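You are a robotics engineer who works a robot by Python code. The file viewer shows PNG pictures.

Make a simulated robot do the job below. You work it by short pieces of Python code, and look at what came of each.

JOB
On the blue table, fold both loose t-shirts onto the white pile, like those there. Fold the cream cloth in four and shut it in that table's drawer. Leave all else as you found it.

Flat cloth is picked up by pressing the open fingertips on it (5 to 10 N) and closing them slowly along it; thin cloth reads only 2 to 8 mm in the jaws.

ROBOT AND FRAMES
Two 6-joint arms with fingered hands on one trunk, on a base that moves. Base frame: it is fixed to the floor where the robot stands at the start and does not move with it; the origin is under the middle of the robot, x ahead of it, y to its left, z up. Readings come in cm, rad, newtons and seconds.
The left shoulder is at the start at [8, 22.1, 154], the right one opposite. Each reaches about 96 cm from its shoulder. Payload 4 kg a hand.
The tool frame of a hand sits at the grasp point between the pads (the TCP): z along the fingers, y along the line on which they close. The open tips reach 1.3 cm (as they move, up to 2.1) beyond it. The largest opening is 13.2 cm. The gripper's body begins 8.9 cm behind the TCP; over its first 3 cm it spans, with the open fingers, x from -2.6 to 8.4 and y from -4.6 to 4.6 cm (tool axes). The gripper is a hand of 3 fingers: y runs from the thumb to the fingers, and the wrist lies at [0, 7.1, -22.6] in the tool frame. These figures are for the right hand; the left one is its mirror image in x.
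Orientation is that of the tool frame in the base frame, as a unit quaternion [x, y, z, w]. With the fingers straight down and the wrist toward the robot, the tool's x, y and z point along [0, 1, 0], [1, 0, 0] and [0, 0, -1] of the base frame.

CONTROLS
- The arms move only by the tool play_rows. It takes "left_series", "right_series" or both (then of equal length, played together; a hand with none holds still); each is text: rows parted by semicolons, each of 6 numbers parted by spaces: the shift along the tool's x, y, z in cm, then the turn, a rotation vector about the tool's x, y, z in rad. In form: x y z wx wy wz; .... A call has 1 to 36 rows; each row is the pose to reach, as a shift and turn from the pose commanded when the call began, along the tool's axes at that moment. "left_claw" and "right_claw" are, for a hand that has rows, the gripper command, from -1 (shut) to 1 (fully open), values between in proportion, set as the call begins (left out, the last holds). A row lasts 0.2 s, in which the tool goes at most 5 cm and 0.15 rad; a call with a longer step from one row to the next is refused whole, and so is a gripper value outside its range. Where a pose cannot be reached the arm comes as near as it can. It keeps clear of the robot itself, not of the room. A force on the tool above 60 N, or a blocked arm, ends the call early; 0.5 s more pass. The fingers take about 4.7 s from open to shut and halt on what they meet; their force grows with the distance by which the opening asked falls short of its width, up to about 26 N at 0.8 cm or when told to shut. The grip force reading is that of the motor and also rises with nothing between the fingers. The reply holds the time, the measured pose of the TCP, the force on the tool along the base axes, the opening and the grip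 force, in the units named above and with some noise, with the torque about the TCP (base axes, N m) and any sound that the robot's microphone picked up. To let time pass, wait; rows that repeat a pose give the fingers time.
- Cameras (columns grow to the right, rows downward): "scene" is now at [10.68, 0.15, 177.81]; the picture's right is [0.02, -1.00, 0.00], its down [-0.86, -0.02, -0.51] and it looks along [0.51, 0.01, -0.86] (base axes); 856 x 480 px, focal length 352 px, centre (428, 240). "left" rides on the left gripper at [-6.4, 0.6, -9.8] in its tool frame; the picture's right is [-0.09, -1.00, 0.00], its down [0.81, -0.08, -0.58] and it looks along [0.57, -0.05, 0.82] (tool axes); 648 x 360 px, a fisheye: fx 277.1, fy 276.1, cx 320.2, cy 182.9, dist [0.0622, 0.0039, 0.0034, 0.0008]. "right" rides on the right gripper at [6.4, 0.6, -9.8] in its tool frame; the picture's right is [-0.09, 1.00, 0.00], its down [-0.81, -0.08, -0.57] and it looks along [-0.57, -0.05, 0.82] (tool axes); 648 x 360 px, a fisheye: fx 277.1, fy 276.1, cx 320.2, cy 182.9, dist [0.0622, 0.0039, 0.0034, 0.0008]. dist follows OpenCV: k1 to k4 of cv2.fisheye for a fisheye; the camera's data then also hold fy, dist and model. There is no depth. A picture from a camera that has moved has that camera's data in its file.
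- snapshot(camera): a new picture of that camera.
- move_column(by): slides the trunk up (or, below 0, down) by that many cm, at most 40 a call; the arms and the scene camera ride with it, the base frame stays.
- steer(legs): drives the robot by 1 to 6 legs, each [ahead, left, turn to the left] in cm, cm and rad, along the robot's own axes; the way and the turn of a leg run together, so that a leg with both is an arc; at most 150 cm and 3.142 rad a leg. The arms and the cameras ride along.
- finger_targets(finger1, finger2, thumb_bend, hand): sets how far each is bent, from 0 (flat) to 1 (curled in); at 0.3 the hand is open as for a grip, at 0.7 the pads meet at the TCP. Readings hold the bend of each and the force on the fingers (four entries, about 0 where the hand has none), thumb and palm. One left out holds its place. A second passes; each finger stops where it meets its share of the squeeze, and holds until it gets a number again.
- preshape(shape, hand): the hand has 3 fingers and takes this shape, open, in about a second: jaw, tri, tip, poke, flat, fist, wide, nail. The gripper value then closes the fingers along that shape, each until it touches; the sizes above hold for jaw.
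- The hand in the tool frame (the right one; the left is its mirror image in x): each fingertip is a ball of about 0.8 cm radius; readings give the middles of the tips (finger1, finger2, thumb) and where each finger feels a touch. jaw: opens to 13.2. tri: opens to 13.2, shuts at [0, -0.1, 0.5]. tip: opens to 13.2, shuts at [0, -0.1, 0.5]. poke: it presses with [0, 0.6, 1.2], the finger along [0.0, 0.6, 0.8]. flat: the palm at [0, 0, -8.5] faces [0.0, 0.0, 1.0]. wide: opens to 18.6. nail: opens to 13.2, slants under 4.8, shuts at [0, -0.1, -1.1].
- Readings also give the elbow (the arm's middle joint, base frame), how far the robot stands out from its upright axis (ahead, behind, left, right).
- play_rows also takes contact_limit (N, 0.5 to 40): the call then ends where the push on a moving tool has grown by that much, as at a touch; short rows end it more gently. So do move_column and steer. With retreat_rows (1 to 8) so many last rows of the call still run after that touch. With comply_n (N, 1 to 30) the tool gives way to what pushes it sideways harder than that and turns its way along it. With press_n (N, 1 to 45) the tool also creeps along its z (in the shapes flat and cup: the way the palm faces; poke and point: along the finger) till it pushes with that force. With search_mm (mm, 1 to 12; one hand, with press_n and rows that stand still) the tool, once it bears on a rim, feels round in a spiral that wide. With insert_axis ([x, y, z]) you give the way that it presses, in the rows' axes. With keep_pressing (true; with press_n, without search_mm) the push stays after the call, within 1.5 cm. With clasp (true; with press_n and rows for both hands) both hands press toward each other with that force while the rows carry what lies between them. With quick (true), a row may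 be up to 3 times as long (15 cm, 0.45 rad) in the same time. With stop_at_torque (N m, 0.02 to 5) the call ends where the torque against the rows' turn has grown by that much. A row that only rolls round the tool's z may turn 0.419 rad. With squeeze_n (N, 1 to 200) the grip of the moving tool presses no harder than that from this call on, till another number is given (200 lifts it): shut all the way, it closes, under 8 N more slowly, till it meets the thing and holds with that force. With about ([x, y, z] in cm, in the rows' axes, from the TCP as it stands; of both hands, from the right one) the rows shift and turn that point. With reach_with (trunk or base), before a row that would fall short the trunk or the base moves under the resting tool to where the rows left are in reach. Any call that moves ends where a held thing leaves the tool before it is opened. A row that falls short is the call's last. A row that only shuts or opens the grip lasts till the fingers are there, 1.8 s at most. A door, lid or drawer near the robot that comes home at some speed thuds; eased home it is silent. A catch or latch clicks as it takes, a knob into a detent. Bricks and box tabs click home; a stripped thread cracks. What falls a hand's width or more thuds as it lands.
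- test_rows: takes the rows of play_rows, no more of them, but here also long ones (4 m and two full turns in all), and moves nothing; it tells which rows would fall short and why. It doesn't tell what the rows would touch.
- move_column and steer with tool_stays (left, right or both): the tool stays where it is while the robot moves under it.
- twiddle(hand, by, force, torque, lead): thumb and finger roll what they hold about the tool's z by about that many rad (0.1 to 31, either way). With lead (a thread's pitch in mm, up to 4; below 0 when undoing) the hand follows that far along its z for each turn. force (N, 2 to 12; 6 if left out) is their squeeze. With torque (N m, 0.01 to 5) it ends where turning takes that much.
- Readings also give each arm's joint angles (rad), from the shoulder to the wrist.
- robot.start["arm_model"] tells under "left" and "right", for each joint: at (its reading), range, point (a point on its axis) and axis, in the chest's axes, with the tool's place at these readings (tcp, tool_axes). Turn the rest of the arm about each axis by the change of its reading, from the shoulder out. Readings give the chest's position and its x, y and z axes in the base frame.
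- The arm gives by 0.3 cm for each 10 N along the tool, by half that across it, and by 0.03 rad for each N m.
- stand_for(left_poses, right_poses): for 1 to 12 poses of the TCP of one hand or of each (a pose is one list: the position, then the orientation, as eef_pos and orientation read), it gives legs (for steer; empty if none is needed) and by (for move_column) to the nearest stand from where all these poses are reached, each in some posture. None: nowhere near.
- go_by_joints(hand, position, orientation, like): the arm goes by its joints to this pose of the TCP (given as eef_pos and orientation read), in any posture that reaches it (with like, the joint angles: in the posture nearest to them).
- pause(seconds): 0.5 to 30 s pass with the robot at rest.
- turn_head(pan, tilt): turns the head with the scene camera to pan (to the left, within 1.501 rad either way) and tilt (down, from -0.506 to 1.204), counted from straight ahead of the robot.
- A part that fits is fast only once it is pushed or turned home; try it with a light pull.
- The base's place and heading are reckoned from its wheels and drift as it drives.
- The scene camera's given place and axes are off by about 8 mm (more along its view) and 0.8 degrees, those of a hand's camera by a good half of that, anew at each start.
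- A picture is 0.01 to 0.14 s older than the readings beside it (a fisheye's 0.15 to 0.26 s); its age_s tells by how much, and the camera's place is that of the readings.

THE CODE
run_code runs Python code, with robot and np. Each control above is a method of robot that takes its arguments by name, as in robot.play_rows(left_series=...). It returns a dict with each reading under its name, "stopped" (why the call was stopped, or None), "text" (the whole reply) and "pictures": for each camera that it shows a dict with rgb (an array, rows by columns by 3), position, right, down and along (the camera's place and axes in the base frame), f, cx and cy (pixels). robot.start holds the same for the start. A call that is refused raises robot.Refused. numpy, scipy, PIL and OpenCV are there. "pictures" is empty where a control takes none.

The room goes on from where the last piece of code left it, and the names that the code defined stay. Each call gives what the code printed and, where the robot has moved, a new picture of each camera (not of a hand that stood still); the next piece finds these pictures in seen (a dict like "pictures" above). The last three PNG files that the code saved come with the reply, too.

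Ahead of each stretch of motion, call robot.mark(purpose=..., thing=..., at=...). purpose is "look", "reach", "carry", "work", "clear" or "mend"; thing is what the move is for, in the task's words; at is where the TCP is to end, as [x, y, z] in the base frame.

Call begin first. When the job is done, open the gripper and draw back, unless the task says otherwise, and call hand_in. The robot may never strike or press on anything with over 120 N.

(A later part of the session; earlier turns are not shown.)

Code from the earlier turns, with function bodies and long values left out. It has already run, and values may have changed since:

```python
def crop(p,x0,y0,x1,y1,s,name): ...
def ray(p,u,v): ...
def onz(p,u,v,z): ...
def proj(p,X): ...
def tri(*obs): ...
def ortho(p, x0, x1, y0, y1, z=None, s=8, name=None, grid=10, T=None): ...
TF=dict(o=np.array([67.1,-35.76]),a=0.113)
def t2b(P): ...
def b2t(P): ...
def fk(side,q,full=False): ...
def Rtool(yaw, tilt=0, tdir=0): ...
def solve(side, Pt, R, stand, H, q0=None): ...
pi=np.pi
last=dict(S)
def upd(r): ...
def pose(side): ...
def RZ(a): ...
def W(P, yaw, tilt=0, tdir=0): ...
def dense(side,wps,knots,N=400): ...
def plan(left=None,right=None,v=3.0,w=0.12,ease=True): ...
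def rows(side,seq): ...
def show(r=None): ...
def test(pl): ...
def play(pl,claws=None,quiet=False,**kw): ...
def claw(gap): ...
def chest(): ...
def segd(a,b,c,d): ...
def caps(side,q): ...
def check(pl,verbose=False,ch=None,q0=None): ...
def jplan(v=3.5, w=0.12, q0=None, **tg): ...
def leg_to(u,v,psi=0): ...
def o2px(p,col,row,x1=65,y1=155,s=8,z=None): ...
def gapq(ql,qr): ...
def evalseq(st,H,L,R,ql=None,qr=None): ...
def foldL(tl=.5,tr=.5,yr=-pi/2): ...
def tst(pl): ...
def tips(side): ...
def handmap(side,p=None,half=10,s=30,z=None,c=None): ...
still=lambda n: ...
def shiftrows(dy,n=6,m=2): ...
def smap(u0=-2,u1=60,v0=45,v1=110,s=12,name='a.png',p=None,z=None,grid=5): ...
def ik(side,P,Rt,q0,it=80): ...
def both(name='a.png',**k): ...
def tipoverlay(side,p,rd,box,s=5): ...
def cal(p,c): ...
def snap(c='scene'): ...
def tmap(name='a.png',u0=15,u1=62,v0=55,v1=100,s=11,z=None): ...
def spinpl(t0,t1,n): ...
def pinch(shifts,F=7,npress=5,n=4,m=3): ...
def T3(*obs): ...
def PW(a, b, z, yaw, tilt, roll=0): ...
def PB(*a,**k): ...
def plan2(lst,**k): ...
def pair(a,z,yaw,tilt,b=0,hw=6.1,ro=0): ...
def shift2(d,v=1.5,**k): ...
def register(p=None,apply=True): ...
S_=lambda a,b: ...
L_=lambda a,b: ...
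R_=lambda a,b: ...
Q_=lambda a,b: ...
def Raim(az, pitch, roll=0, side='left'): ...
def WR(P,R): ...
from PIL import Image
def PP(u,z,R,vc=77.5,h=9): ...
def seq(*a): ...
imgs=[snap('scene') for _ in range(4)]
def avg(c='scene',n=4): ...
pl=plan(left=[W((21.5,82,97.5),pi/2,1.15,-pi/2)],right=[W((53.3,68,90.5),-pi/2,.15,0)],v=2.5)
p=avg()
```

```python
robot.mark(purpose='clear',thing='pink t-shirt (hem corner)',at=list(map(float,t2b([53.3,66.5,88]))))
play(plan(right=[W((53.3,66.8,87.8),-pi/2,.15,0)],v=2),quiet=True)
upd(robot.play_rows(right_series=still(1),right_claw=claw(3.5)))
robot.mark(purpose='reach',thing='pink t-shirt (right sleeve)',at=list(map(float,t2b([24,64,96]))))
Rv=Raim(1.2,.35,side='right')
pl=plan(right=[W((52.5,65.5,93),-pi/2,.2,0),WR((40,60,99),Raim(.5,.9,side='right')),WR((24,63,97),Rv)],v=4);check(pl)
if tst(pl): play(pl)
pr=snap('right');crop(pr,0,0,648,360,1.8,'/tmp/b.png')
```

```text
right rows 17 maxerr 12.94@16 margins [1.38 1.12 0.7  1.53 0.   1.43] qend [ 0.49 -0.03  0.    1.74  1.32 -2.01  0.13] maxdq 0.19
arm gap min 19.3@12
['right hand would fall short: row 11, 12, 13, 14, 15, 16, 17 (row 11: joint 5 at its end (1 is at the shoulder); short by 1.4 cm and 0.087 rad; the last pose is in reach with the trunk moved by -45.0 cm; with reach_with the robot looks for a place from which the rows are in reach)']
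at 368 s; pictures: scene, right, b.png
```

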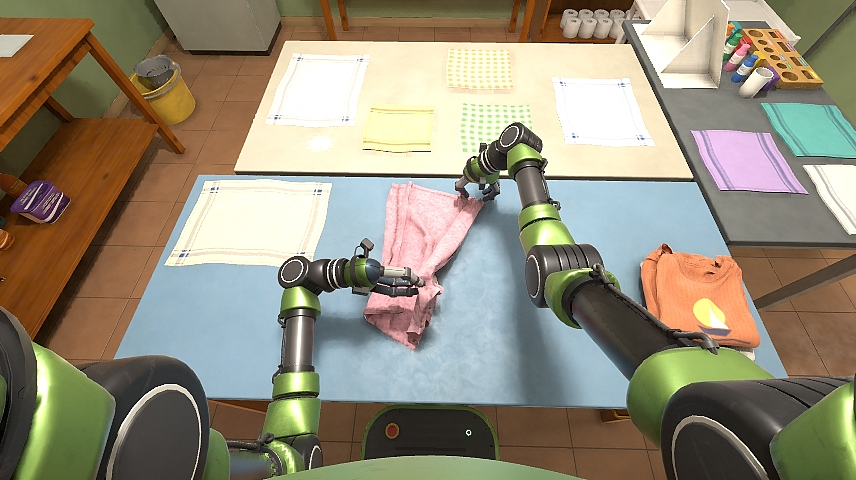

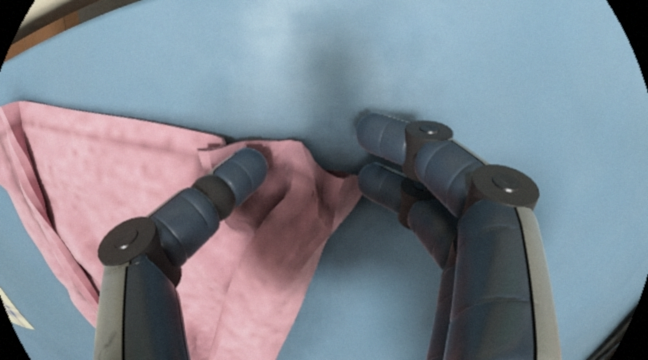

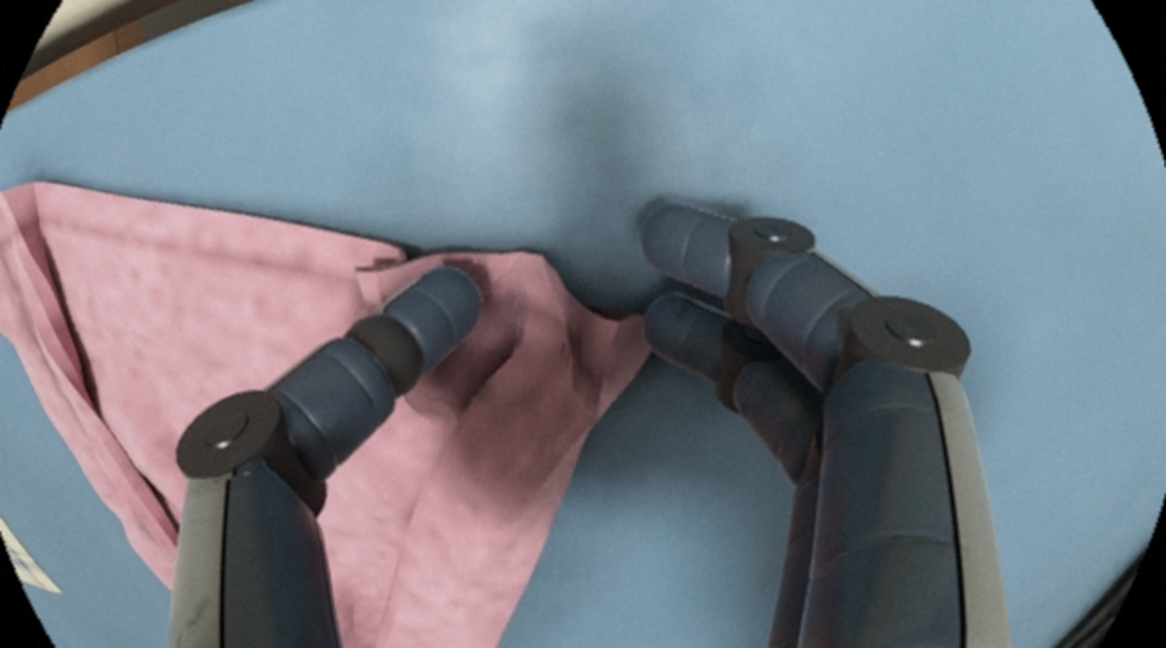

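```python
pl=plan(right=[W((52.5,65.5,93),-pi/2,.2,0),W((38,61,98),-pi/2,.55,pi/2-.3),W((20.5,64,95.5),-pi/2,1.05,pi/2)],v=4);check(pl)
if tst(pl): play(pl)
pr=snap('right');crop(pr,0,0,648,360,1.8,'/tmp/b.png')
```

```text
right rows 13 maxerr 0.64@12 margins [1.4  1.06 0.88 1.09 0.   1.31] qend [ 0.46 -0.09  0.    1.66  1.77 -2.01  1.66] maxdq 0.19
arm gap min 12.0@12
['right hand would fall short: row 13 (row 13: joint 5 at its end (1 is at the shoulder); short by 1.2 cm and 0.035 rad; the last pose is in reach with the trunk moved by -5.0 cm; with reach_with the robot looks for a place from which the rows are in reach)']
at 368 s; pictures: scene, b.png
```

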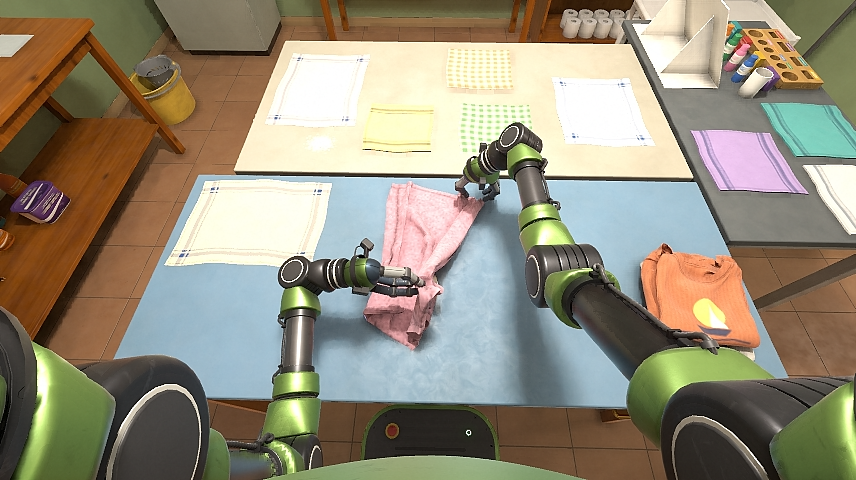

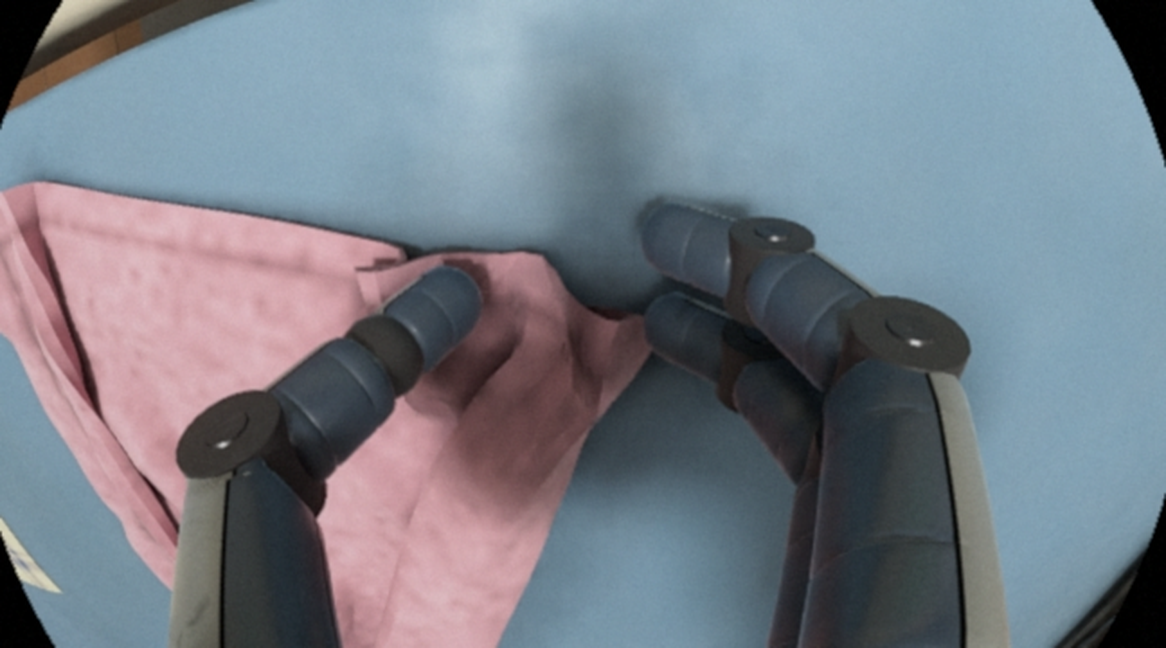

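```python
Rr=RZ(-.25)@Rtool(-pi/2,1.05,pi/2)
pl=plan(right=[W((52.5,65.5,93),-pi/2,.2,0),W((38,62,98),-pi/2,.55,pi/2-.4),WR((22,66,95.5),Rr)],v=4);check(pl)
if tst(pl): play(pl)
pr=snap('right');crop(pr,0,0,648,360,1.8,'/tmp/b.png')
```

```text
right rows 13 maxerr 0.01@3 margins [1.42 0.93 0.76 1.11 0.21 1.34] qend [ 0.45 -0.22  0.    1.79  1.75 -1.77  1.6 ] maxdq 0.19
arm gap min 10.1@12
['every row is in reach']
t 370.8 stopped: None
  left T [21.49 81.88 97.48] yaw 1.57 z [ 0.   -0.91 -0.41] F [-0.1, -0.7, 1.4] gap 0.0 gf 25.9 ff [0.1, 0.1, 0.0, 0.1, 0.0, 0.0]
  right T [22.03 65.92 95.59] yaw -1.82 z [ 0.21  0.84 -0.5 ] F [-1.5, 0.5, -3.8] gap 3.48 gf 0.1 ff [0.0, 0.0, 0.1, 0.0, 0.1, 0.0]
  | right joints allow a turn about the tool's z of: [1.047, -0.349] | stops so far: 1
at 371 s; pictures: scene, right, b.png
```

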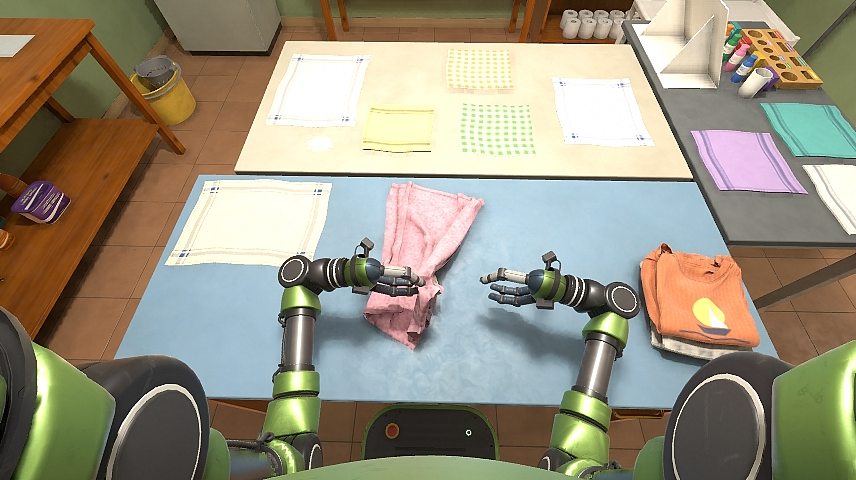

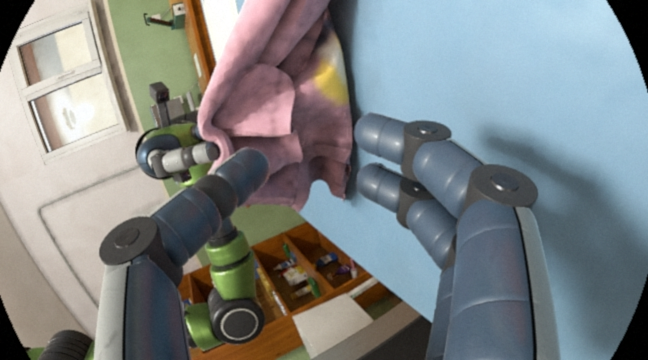

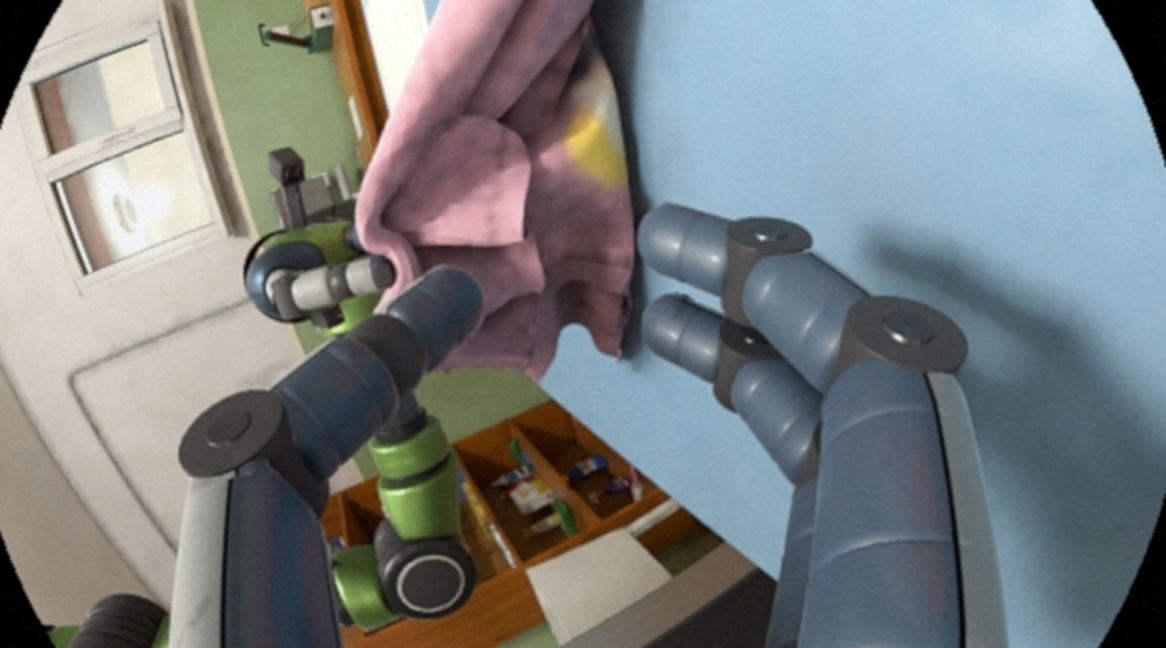

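```python
robot.mark(purpose='work',thing='pink t-shirt (lay the right sleeve out)',at=list(map(float,t2b([19.5,68,88.5]))))
pl=plan(left=[W((20.7,75.5,93),pi/2,1.15,-pi/2),W((20,70.5,90),pi/2,.85,-pi/2),W((19.5,67.5,88.6),pi/2,.55,-pi/2)],
 right=[WR((22,58,96.5),RZ(-.2)@Rtool(-pi/2,.85,pi/2)),WR((22,53,97),RZ(-.15)@Rtool(-pi/2,.6,pi/2)),WR((22,50,97),RZ(-.1)@Rtool(-pi/2,.4,pi/2))],v=2);check(pl)
if tst(pl): play(pl)
p=avg();crop(p,360,200,540,360,5.5,'/tmp/b.png')
```

```text
left rows 12 maxerr 0.01@9 margins [1.4  0.98 0.77 1.01 0.31 1.16] qend [-0.47 -0.12  0.    1.8   1.17 -1.16  1.84] maxdq 0.14
right rows 12 maxerr 5.70@11 margins [1.24 0.95 0.61 1.13 0.   1.22] qend [ 0.62  0.04  0.    1.95  1.27 -2.01  1.77] maxdq 0.06
arm gap min 10.3@0
['right hand would fall short: row 6, 7, 8, 9, 10, 11, 12 (row 6: joint 5 at its end (1 is at the shoulder); short by 0.5 cm and 0.017 rad; the last pose is in reach with the trunk moved by 15.0 cm; with reach_with the robot looks for a place from which the rows are in reach)']
at 371 s; pictures: scene, b.png
```

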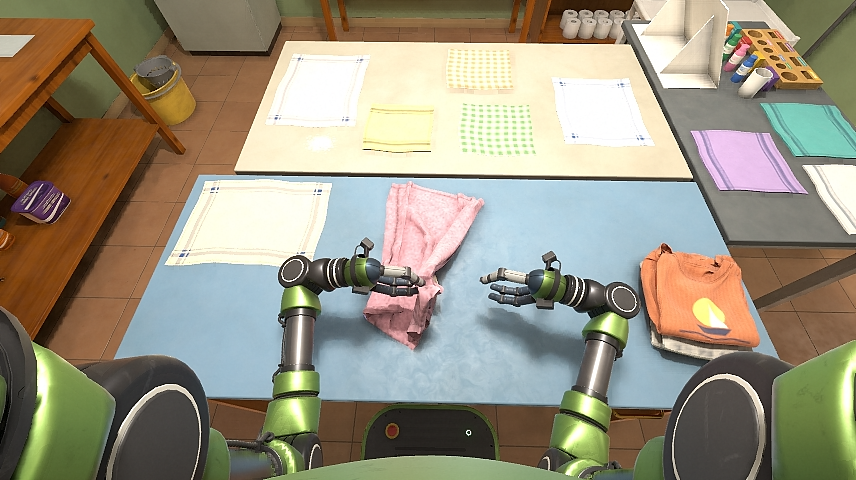

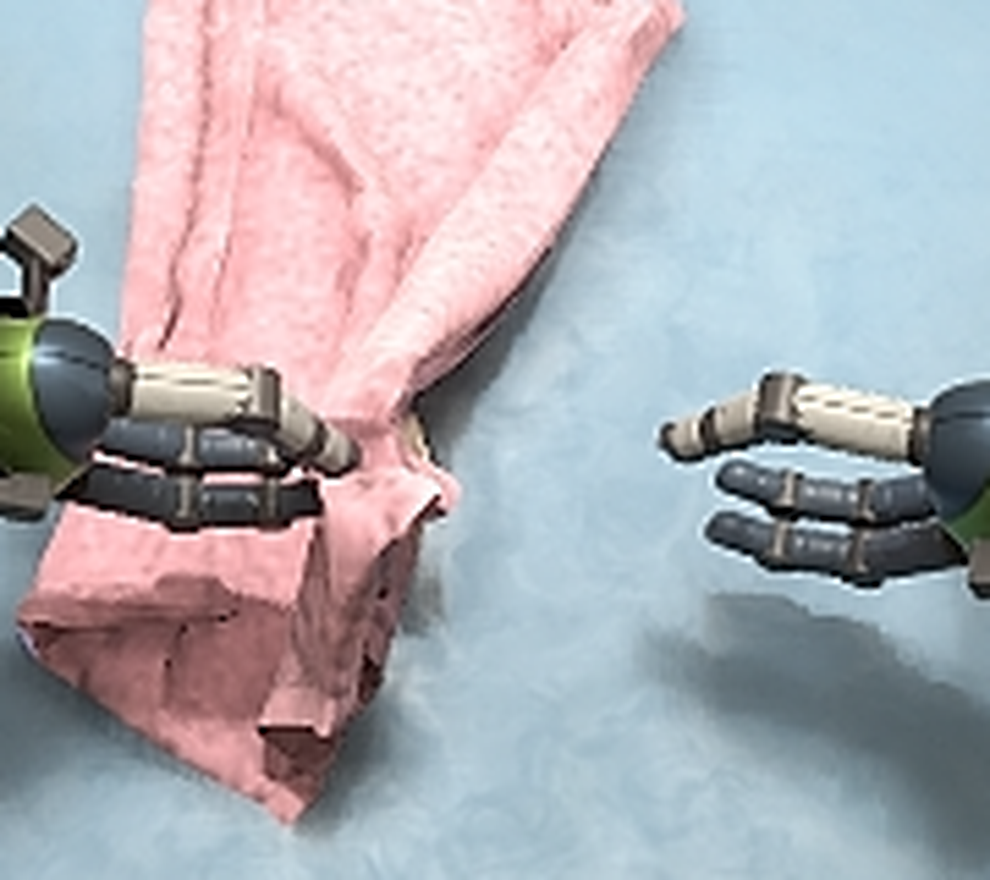

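```python
pr=snap('right');p=avg()
X,res=tri((pr,522/1.8,243/1.8),(p,360+455/5.5,200+495/5.5));print(b2t(X),res)
X,res=tri((pr,545/1.8,285/1.8),(p,360+440/5.5,200+510/5.5));print(b2t(X),res)
def lean(yaw,tu,tv):
    return Rtool(yaw,np.hypot(tu,tv),np.arctan2(tv,tu))
pl=plan(left=[W((20.7,75.5,93),pi/2,1.15,-pi/2),W((20,70.5,90),pi/2,.85,-pi/2),W((19.5,67.5,88.6),pi/2,.55,-pi/2)],
 right=[WR((22,59,96),lean(-1.7,.3,.75)),WR((22,54,96),lean(-1.65,.3,.45)),WR((22,52,95),lean(-1.57,.25,.2))],v=2);check(pl);tst(pl)
```

```text
[21.93 75.86 92.9 ] [0.31450184759609184, 0.31450184759608646]
[20.55 76.11 92.67] [1.1567185289531918, 1.1567185289531705]
left rows 12 maxerr 0.01@9 margins [1.4  0.98 0.77 1.01 0.31 1.16] qend [-0.47 -0.12  0.    1.8   1.17 -1.16  1.84] maxdq 0.14
right rows 12 maxerr 1.62@10 margins [1.25 0.94 0.44 1.14 0.   1.4 ] qend [ 0.52 -0.13  0.    2.13  1.04 -2.01  1.44] maxdq 0.10
arm gap min 10.1@0
['right hand would fall short: row 8, 9, 10, 11, 12 (row 8: joint 5 at its end (1 is at the shoulder); short by 0.9 cm and 0.052 rad; the last pose is in reach with the trunk moved by 5.0 cm; with reach_with the robot looks for a place from which the rows are in reach)']
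at 371 s; pictures: scene
```

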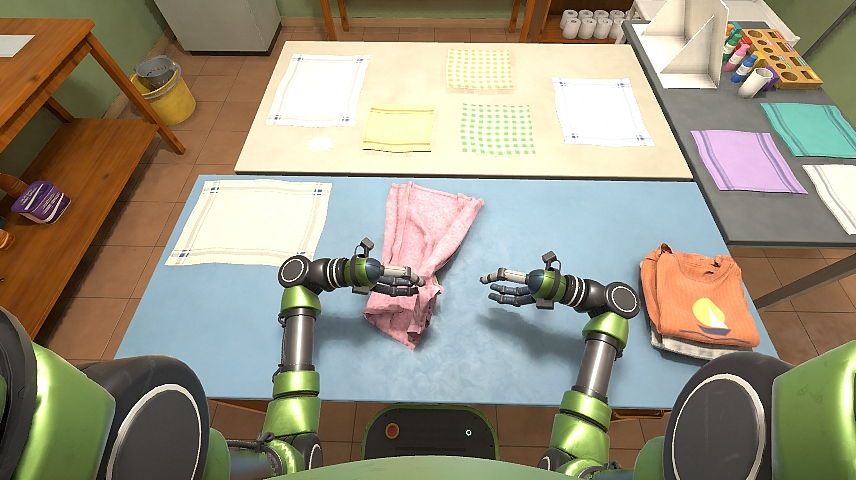

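```python
stn=(*b2t(np.r_[last['robot x, y, heading'][:2],0])[:2],last['robot x, y, heading'][2]-TF['a']);Hc=chest()[0][2];print(stn,Hc)
qr=np.array(last['right_joint angles'])
for P in [(22,62,87),(22,53,87),(22,53,94)]:
  for yaw in(-1.57,-1.9):
    for tu,tv in[(0,0),(.2,0),(.35,0),(.2,-.2),(.35,.2)]:
        q,e=solve('right',P,lean(yaw,tu,tv),stn,Hc,qr);print(P,yaw,tu,tv,round(e,2),q[[3,5,6]])
```

```text
(np.float64(-18.28022395313191), np.float64(78.53232653573691), np.float64(-0.007532310349090354)) 142.0
(22, 62, 87) -1.57 0 0 0.0 [ 1.96 -1.8   1.71]
(22, 62, 87) -1.57 0.2 0 0.0 [ 2.06 -1.63  1.56]
(22, 62, 87) -1.57 0.35 0 0.0 [ 2.11 -1.49  1.42]
(22, 62, 87) -1.57 0.2 -0.2 0.0 [ 2.09 -1.59  1.68]
(22, 62, 87) -1.57 0.35 0.2 0.01 [ 2.04 -1.59  1.3 ]
(22, 62, 87) -1.9 0 0 0.0 [ 2.02 -1.59  1.96]
(22, 62, 87) -1.9 0.2 0 0.0 [ 2.1  -1.39  1.8 ]
(22, 62, 87) -1.9 0.35 0 0.0 [ 2.13 -1.24  1.66]
(22, 62, 87) -1.9 0.2 -0.2 0.0 [ 2.12 -1.35  1.95]
(22, 62, 87) -1.9 0.35 0.2 0.01 [ 2.06 -1.36  1.52]
(22, 53, 87) -1.57 0 0 0.01 [ 1.92 -1.97  1.51]
(22, 53, 87) -1.57 0.2 0 0.01 [ 2.02 -1.83  1.34]
(22, 53, 87) -1.57 0.35 0 0.01 [ 2.06 -1.72  1.19]
(22, 53, 87) -1.57 0.2 -0.2 0.01 [ 2.08 -1.74  1.41]
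(22, 53, 87) -1.57 0.35 0.2 0.01 [ 1.97 -1.85  1.14]
(22, 53, 87) -1.9 0 0 0.0 [ 1.98 -1.76  1.75]
(22, 53, 87) -1.9 0.2 0 0.01 [ 2.06 -1.62  1.57]
(22, 53, 87) -1.9 0.35 0 0.01 [ 2.09 -1.51  1.41]
(22, 53, 87) -1.9 0.2 -0.2 0.01 [ 2.11 -1.51  1.65]
(22, 53, 87) -1.9 0.35 0.2 0.0 [ 1.99 -1.65  1.36]
(22, 53, 94) -1.57 0 0 3.46 [ 2.09 -2.01  1.67]
(22, 53, 94) -1.57 0.2 0 0.0 [ 2.19 -1.99  1.5 ]
(22, 53, 94) -1.57 0.35 0 0.0 [ 2.24 -1.87  1.35]
(22, 53, 94) -1.57 0.2 -0.2 0.0 [ 2.24 -1.93  1.53]
(22, 53, 94) -1.57 0.35 0.2 0.0 [ 2.15 -1.96  1.33]
(22, 53, 94) -1.9 0 0 0.0 [ 2.15 -1.92  1.9 ]
(22, 53, 94) -1.9 0.2 0 0.0 [ 2.23 -1.77  1.72]
(22, 53, 94) -1.9 0.35 0 0.0 [ 2.27 -1.65  1.57]
(22, 53, 94) -1.9 0.2 -0.2 0.01 [ 2.28 -1.69  1.76]
(22, 53, 94) -1.9 0.35 0.2 0.0 [ 2.18 -1.76  1.55]
at 371 s; pictures: none, as the robot has not moved
```

```python
pl=plan(left=[W((20.7,75.5,93),pi/2,1.15,-pi/2),W((20,70.5,90),pi/2,.85,-pi/2),W((19.5,67.5,88.6),pi/2,.55,-pi/2)],
 right=[WR((22,59,96),lean(-1.8,.3,.7)),WR((22,54.5,95),lean(-1.8,.25,.3)),WR((22,53,94),lean(-1.8,.15,0))],v=2);check(pl)
if tst(pl): play(pl)
p=avg();crop(p,360,200,540,360,5.5,'/tmp/b.png')
```

```text
left rows 12 maxerr 0.01@9 margins [1.4  0.98 0.77 1.01 0.31 1.16] qend [-0.47 -0.12  0.    1.8   1.17 -1.16  1.84] maxdq 0.14
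right rows 12 maxerr 0.00@9 margins [1.29 0.94 0.36 1.14 0.11 1.31] qend [ 0.36 -0.18  0.    2.2   0.79 -1.88  1.7 ] maxdq 0.12
arm gap min 9.7@11
['every row is in reach']
t 373.7 stopped: None
  left T [19.47 67.47 88.65] yaw 1.57 z [-0.   -0.53 -0.85] F [0.4, 0.4, 1.1] gap 0.0 gf 25.7 ff [0.0, 0.0, 0.0, 0.1, 0.0, 0.0]
  right T [22.01 53.   93.92] yaw -1.80 z [ 0.15  0.   -0.99] F [-0.8, -0.2, -1.0] gap 3.48 gf 0.2 ff [0.0, 0.0, 0.0, 0.0, 0.1, 0.0]
  | left joints allow a turn about the tool's z of: [1.396, -0.873] | right joints allow a turn about the tool's z of: [1.222, -0.175] | stops so far: 1
at 374 s; pictures: scene, right, left, b.png
```

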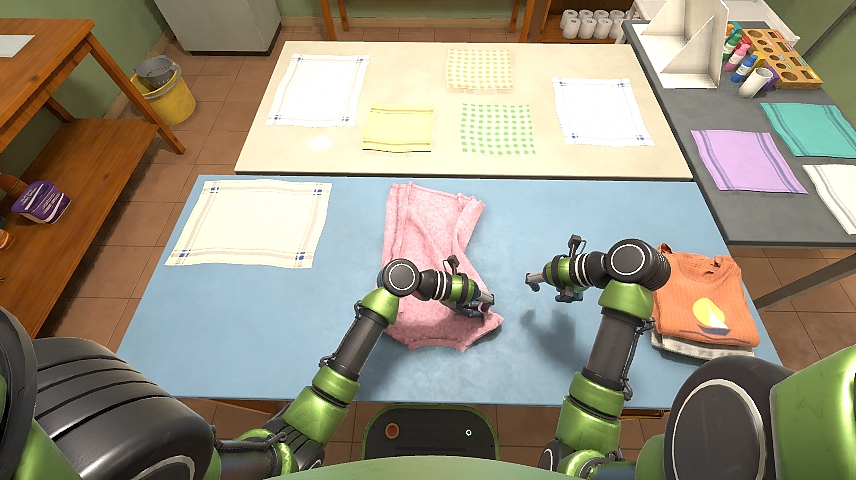

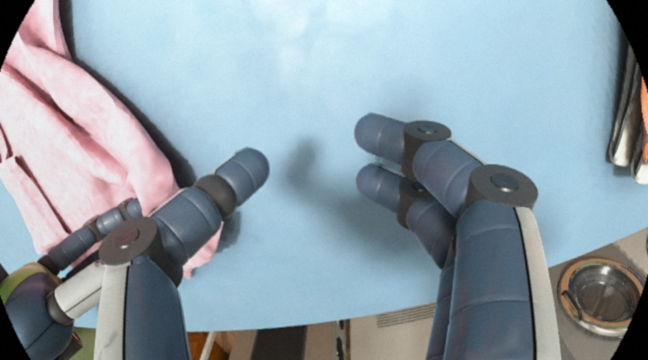

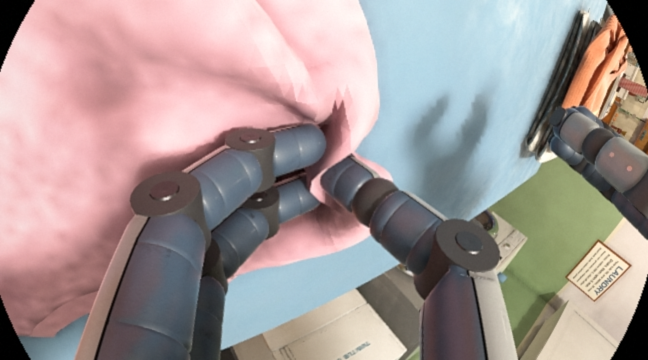

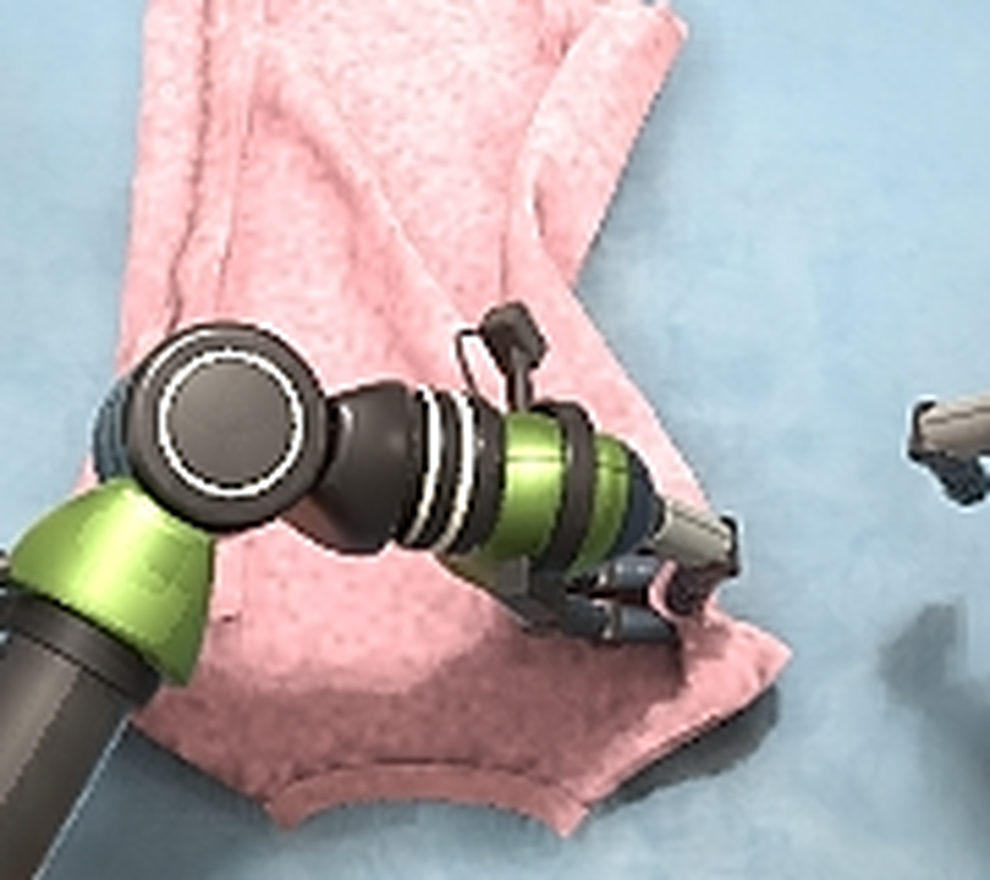

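```python
robot.mark(purpose='mend',thing='pink t-shirt (right sleeve tucked under again)',at=list(map(float,t2b([20,70,96]))))
pl=plan(left=[W((20.3,73,95.5),pi/2,.95,-pi/2),W((20.6,75,98.5),pi/2,1.3,-pi/2),W((20.3,70.5,96.5),pi/2,1.45,-pi/2)],v=2);check(pl)
if tst(pl): play(pl)
p=avg();crop(p,360,200,540,360,5.5,'/tmp/b.png')
Image.fromarray(snap('right')['rgb']).save('/tmp/c.png')
```

```text
left rows 12 maxerr 0.02@11 margins [1.43 0.97 0.73 0.68 0.46 1.19] qend [-0.22 -0.12  0.    1.44  2.18 -1.53  1.24] maxdq 0.12
arm gap min 9.9@0
['every row is in reach']
t 376.7 stopped: None
  left T [20.26 70.49 96.49] yaw 1.54 z [-0.   -0.99 -0.12] F [-0.3, -0.9, 1.1] gap 0.0 gf 25.4 ff [0.0, 0.0, 0.0, 0.0, 0.1, 0.0]
  right T [22.02 52.99 93.96] yaw -1.79 z [ 0.15  0.   -0.99] F [-0.5, -0.4, -0.6] gap 3.48 gf 0.1 ff [0.1, 0.0, 0.0, 0.1, 0.0, 0.0]
  | left joints allow a turn about the tool's z of: [1.047, -1.396] | stops so far: 1
at 377 s; pictures: scene, left, b.png, c.png
```

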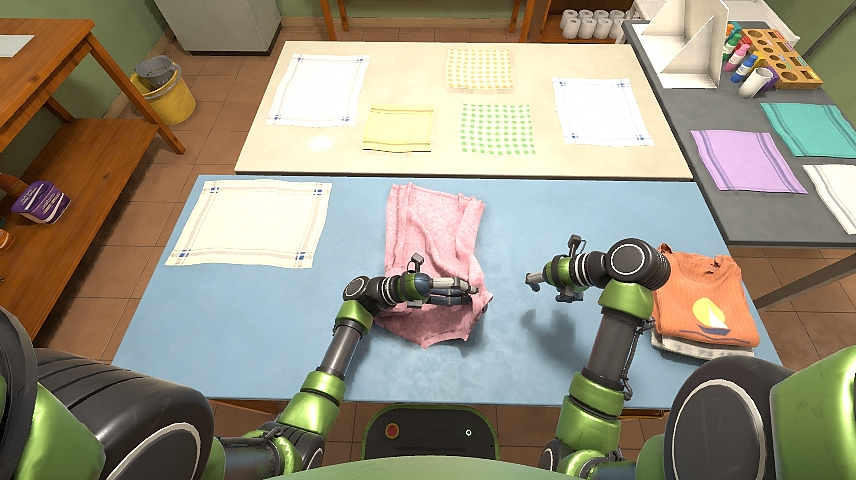

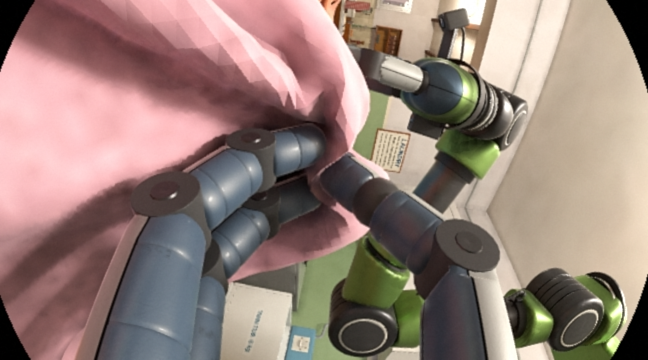

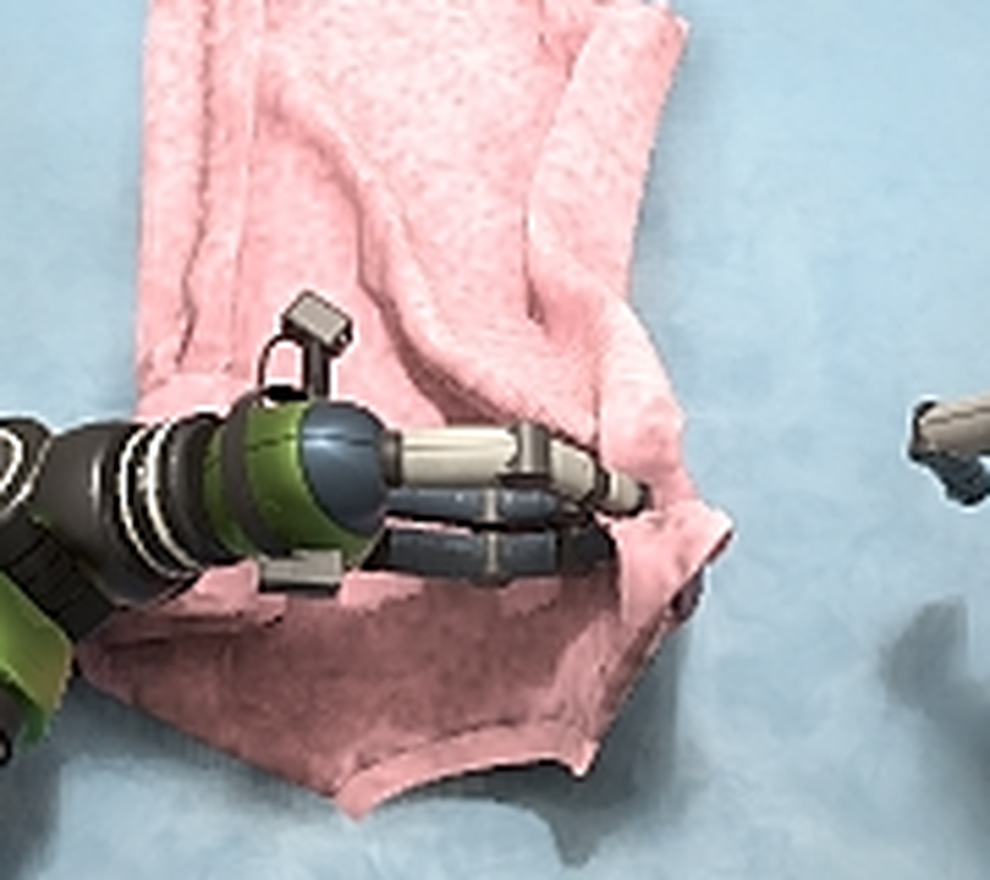

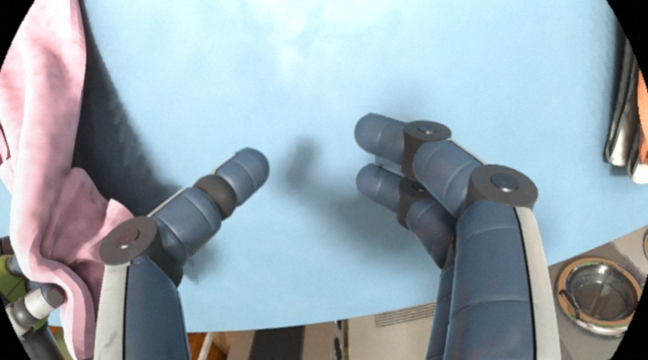

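```python
pr=avg('right',2);crop(pr,0,100,220,360,4,'/tmp/c.png')
crop(p,455,265,515,345,11,'/tmp/b.png')
for a in [(110,200),(135,218),(78,168)]:
  for b in [(484.5,310),(486,306)]:
    X,res=tri((pr,*a),(p,*b));print(a,b,b2t(X),res[0])
```

```text
(110, 200) (484.5, 310) [20.86 67.31 90.47] 2.234959317082623
(110, 200) (486, 306) [21.28 66.89 90.97] 1.8901572859323545
(135, 218) (484.5, 310) [19.79 67.02 90.21] 1.1147928069667916
(135, 218) (486, 306) [20.25 66.58 90.75] 0.8075950115411009
(78, 168) (484.5, 310) [22.42 67.32 90.88] 3.7807342926828613
(78, 168) (486, 306) [22.8  66.93 91.3 ] 3.389115696885869
at 377 s; pictures: c.png, b.png
```

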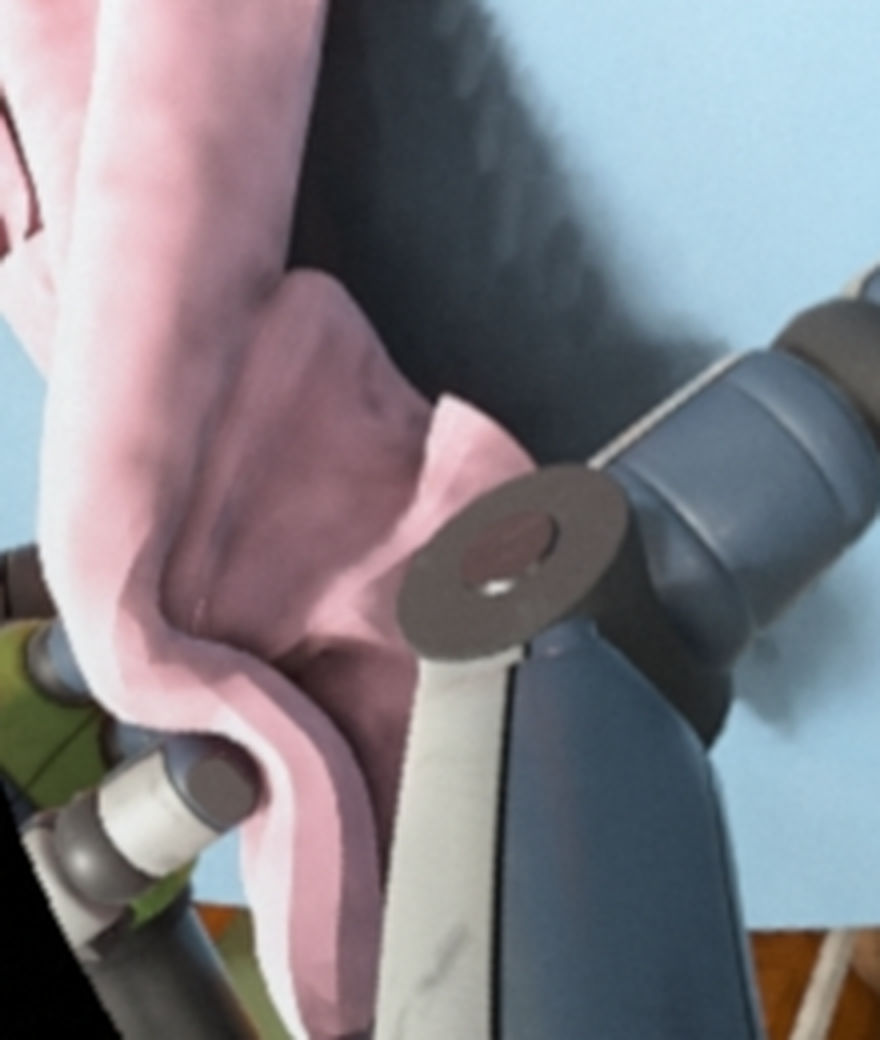

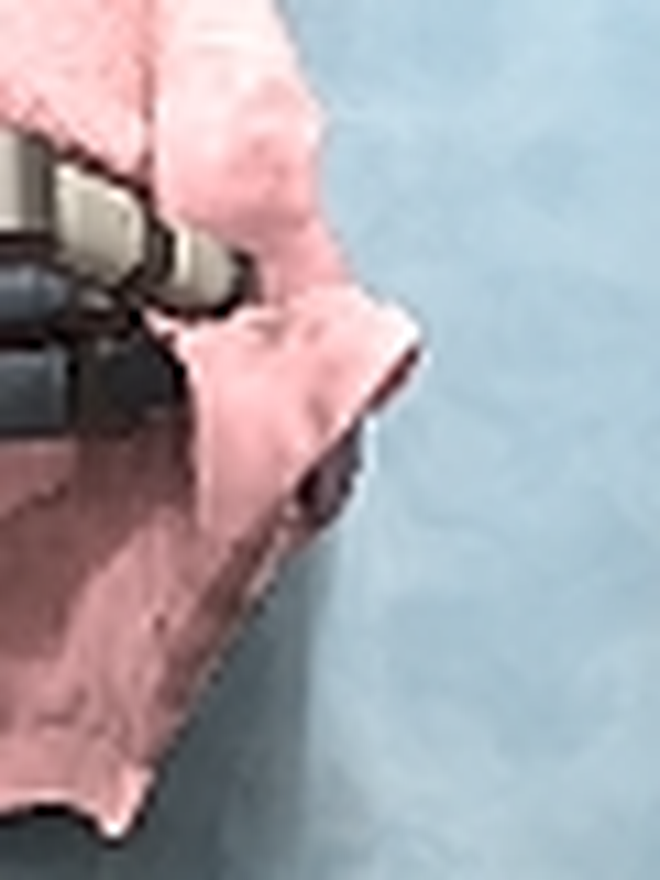

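```python
qr=np.array(last['right_joint angles']);ql=np.array(last['left_joint angles'])
for yaw in(-2.3,-2.6,-2.9,-3.14):
    for tu,tv in[(0,.7),(0,.95),(.25,.95),(-.2,.9),(0,1.2)]:
        R=lean(yaw,tu,tv)
        q,e=solve('right',(21.5,67.5,91),R,stn,Hc,qr);print(yaw,tu,tv,round(e,2),q[[3,4,5,6]],gapq(ql,q)[0],'y',R[:,1])
```

```text
-2.3 0 0.7 0.0 [ 1.94  1.27 -1.41  2.2 ] -0.0 y [-0.67 -0.57 -0.48]
-2.3 0 0.95 0.01 [ 1.77  1.52 -1.48  2.12] 0.4 y [-0.67 -0.43 -0.61]
-2.3 0.25 0.95 0.0 [ 1.8   1.64 -1.41  1.86] 0.4 y [-0.57 -0.36 -0.74]
-2.3 -0.2 0.9 0.01 [ 1.73  1.4  -1.55  2.31] 0.4 y [-0.72 -0.52 -0.46]
-2.3 0 1.2 0.01 [ 1.56  1.74 -1.56  2.06] 0.5 y [-0.67 -0.27 -0.7 ]
-2.6 0 0.7 0.0 [ 2.    1.12 -1.26  2.49] -0.0 y [-0.86 -0.39 -0.33]
-2.6 0 0.95 0.0 [ 1.84  1.39 -1.32  2.4 ] 0.4 y [-0.86 -0.3  -0.42]
-2.6 0.25 0.95 0.0 [ 1.87  1.55 -1.22  2.12] 0.4 y [-0.78 -0.21 -0.6 ]
-2.6 -0.2 0.9 0.0 [ 1.82  1.25 -1.42  2.6 ] 0.4 y [-0.88 -0.39 -0.25]
-2.6 0 1.2 0.0 [ 1.65  1.63 -1.4   2.34] 0.5 y [-0.86 -0.19 -0.48]
-2.9 0 0.7 0.01 [ 2.06  0.9  -1.14  2.85] -0.0 y [-0.97 -0.18 -0.15]
-2.9 0 0.95 0.0 [ 1.92  1.2  -1.2   2.74] 0.4 y [-0.97 -0.14 -0.19]
-2.9 0.25 0.95 0.0 [ 1.94  1.4  -1.04  2.45] 0.4 y [-0.92 -0.03 -0.4 ]
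-2.9 -0.2 0.9 0.02 [ 1.89  1.06 -1.34  2.92] 0.4 y [-0.97 -0.23 -0.02]
-2.9 0 1.2 0.0 [ 1.73  1.46 -1.27  2.66] 0.5 y [-0.97 -0.09 -0.22]
-3.14 0 0.7 3.53 [ 2.1   0.7  -1.11  3.  ] 1.2 y [-1. -0. -0.]
-3.14 0 0.95 0.68 [ 1.97  1.02 -1.15  3.  ] 0.7 y [-1. -0. -0.]
-3.14 0.25 0.95 0.0 [ 1.99  1.22 -0.93  2.77] 0.4 y [-0.97  0.11 -0.21]
-3.14 -0.2 0.9 4.16 [ 1.93  0.88 -1.33  3.  ] 2.0 y [-0.98 -0.08  0.17]
-3.14 0 1.2 0.0 [ 1.79  1.29 -1.21  2.94] 0.5 y [-1. -0. -0.]
at 377 s; pictures: none, as the robot has not moved
```

```python
Rg=lean(-2.9,0.05,1.0)
pl=plan(right=[WR((21.6,57,94),lean(-2.35,.1,.5)),WR((21.5,63,92.3),Rg),WR((21.5,68,90.5),Rg)],v=2.5);check(pl);tst(pl)
robot.mark(purpose='mend',thing='pink t-shirt (take the right sleeve)',at=list(map(float,t2b([21.5,68,90.5]))))
pl=plan(right=[WR((21.6,57,94),lean(-2.35,.1,.5)),WR((21.5,62.5,92),Rg)],v=2.5);check(pl)
if tst(pl): play(pl,claws=dict(right=claw(4.5)))
pr2_=avg('right',2);crop(pr2_,100,0,548,360,2.4,'/tmp/c.png')
```

```text
right rows 17 maxerr 0.02@0 margins [1.34 0.82 0.38 1.57 0.13 0.33] qend [ 0.32 -0.33  0.    1.88  1.29 -1.17  2.66] maxdq 0.09
arm gap min 0.7@16
['every row is in reach']
right rows 15 maxerr 0.02@13 margins [1.34 0.88 0.38 1.57 0.13 0.34] qend [ 0.51 -0.27  0.    1.88  1.29 -1.36  2.66] maxdq 0.08
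arm gap min 3.4@14
['every row is in reach']
t 380.4 stopped: None
  left T [20.29 70.5  96.46] yaw 1.54 z [-0.   -0.99 -0.12] F [-0.3, -1.1, 1.2] gap 0.0 gf 25.9 ff [0.0, 0.0, 0.0, 0.1, 0.0, 0.1]
  right T [21.51 62.52 91.98] yaw -3.03 z [ 0.04  0.84 -0.54] F [-1.3, 0.7, -3.6] gap 4.44 gf 0.0 ff [0.0, 0.1, 0.1, 0.1, 0.0, 0.1]
  | right joints allow a turn about the tool's z of: [0.175, -1.222] | stops so far: 1
at 380 s; pictures: scene, right, c.png
```

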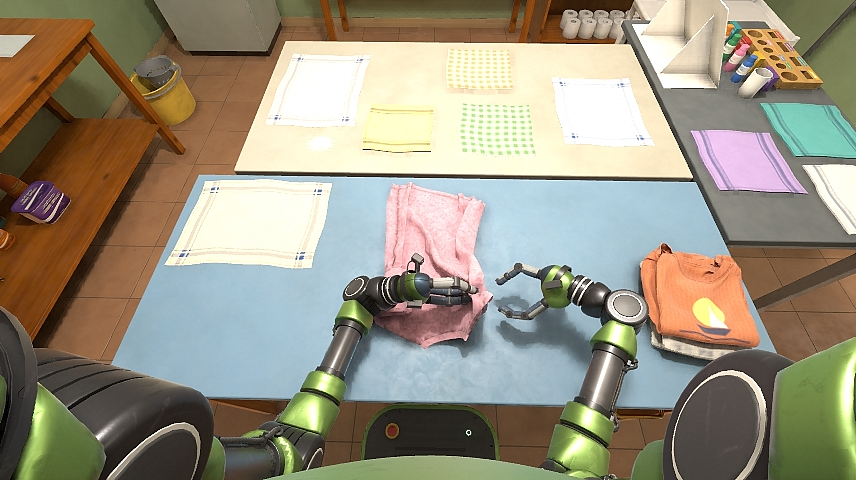

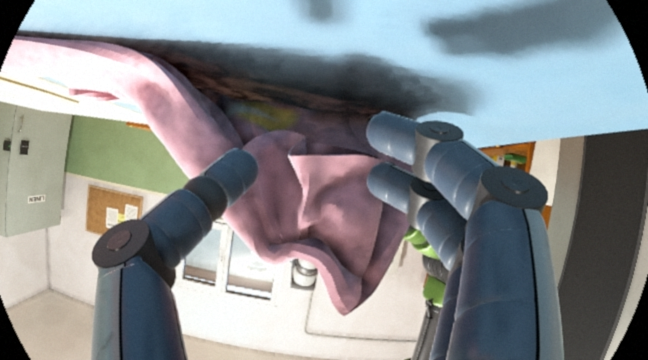

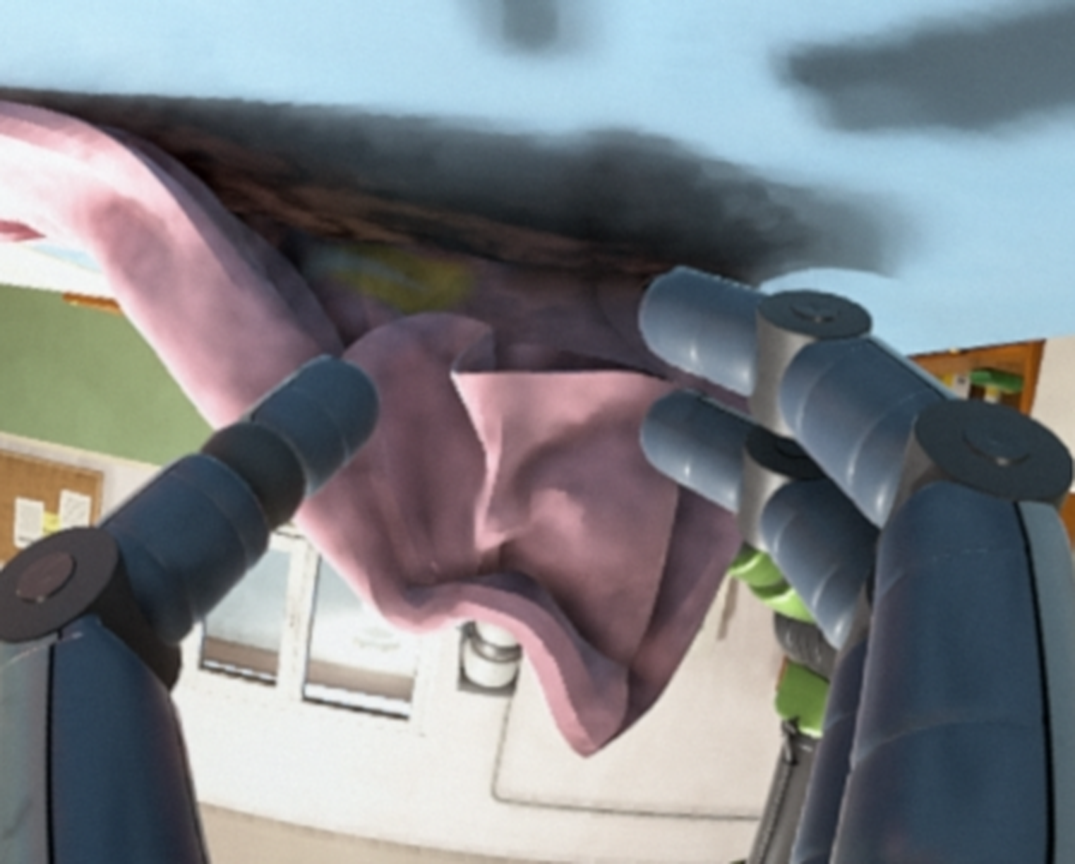

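```python
X,res=tri((pr,111.3,199.3),(pr2_,289.6,155.4));print('pleat',b2t(X),res)
X,res=tri((p,484.5,311),(pr2_,379,158));print('near corner',b2t(X),res)
X,res=tri((pr,78,167),(pr2_,100+400/2.4,320/2.4));print('far',b2t(X),res)
X,res=tri((p,493,296),(pr2_,100+590/2.4,755/2.4));print('shoulder',b2t(X),res)
print(b2t(tips('right')))
```

```text
pleat [22.95 67.43 91.47] [0.024241135498226787, 0.0242411354982416]
near corner [18.05 66.6  90.85] [0.24393507601901723, 0.24393507601900868]
far [25.54 71.37 89.82] [0.43155661405678053, 0.4315566140567698]
shoulder [ 18.05  66.32 100.42] [0.0016382451675705572, 0.0016382451675686375]
[[18.9  61.94 90.01]
 [18.29 63.26 91.98]
 [24.64 63.14 92.57]]
at 380 s; pictures: none, as the robot has not moved
```

```python
pl=plan(right=[WR((22.3,65.5,92.2),Rg),WR((22.3,68.4,92.0),Rg)],v=1.5);check(pl)
if tst(pl): play(pl)
pr3=avg('right',2);crop(pr3,100,0,548,360,2.2,'/tmp/c.png')
print(b2t(tips('right')))
```

```text
right rows 7 maxerr 0.02@5 margins [1.38 0.84 0.65 1.57 0.66 0.29] qend [ 0.3  -0.31  0.    1.92  1.27 -1.16  2.71] maxdq 0.04
arm gap min -0.6@6
['every row is in reach']
t 382.2 stopped: None
  left T [20.28 70.51 96.46] yaw 1.54 z [-0.   -0.99 -0.12] F [-0.3, -0.9, 1.1] gap 0.0 gf 26.1 ff [0.0, 0.0, 0.0, 0.1, 0.0, 0.0]
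  right T [22.33 68.44 92.03] yaw -3.04 z [ 0.05  0.84 -0.54] F [-0.3, 1.9, -2.5] gap 4.44 gf 0.0 ff [0.0, 0.1, 0.0, 0.0, 0.0, 0.0]
  | right joints allow a turn about the tool's z of: [0.175, -1.396] | stops so far: 1
[[19.71 67.9  90.07]
 [19.12 69.21 92.04]
 [25.47 69.03 92.62]]
at 382 s; pictures: scene, right, c.png
```

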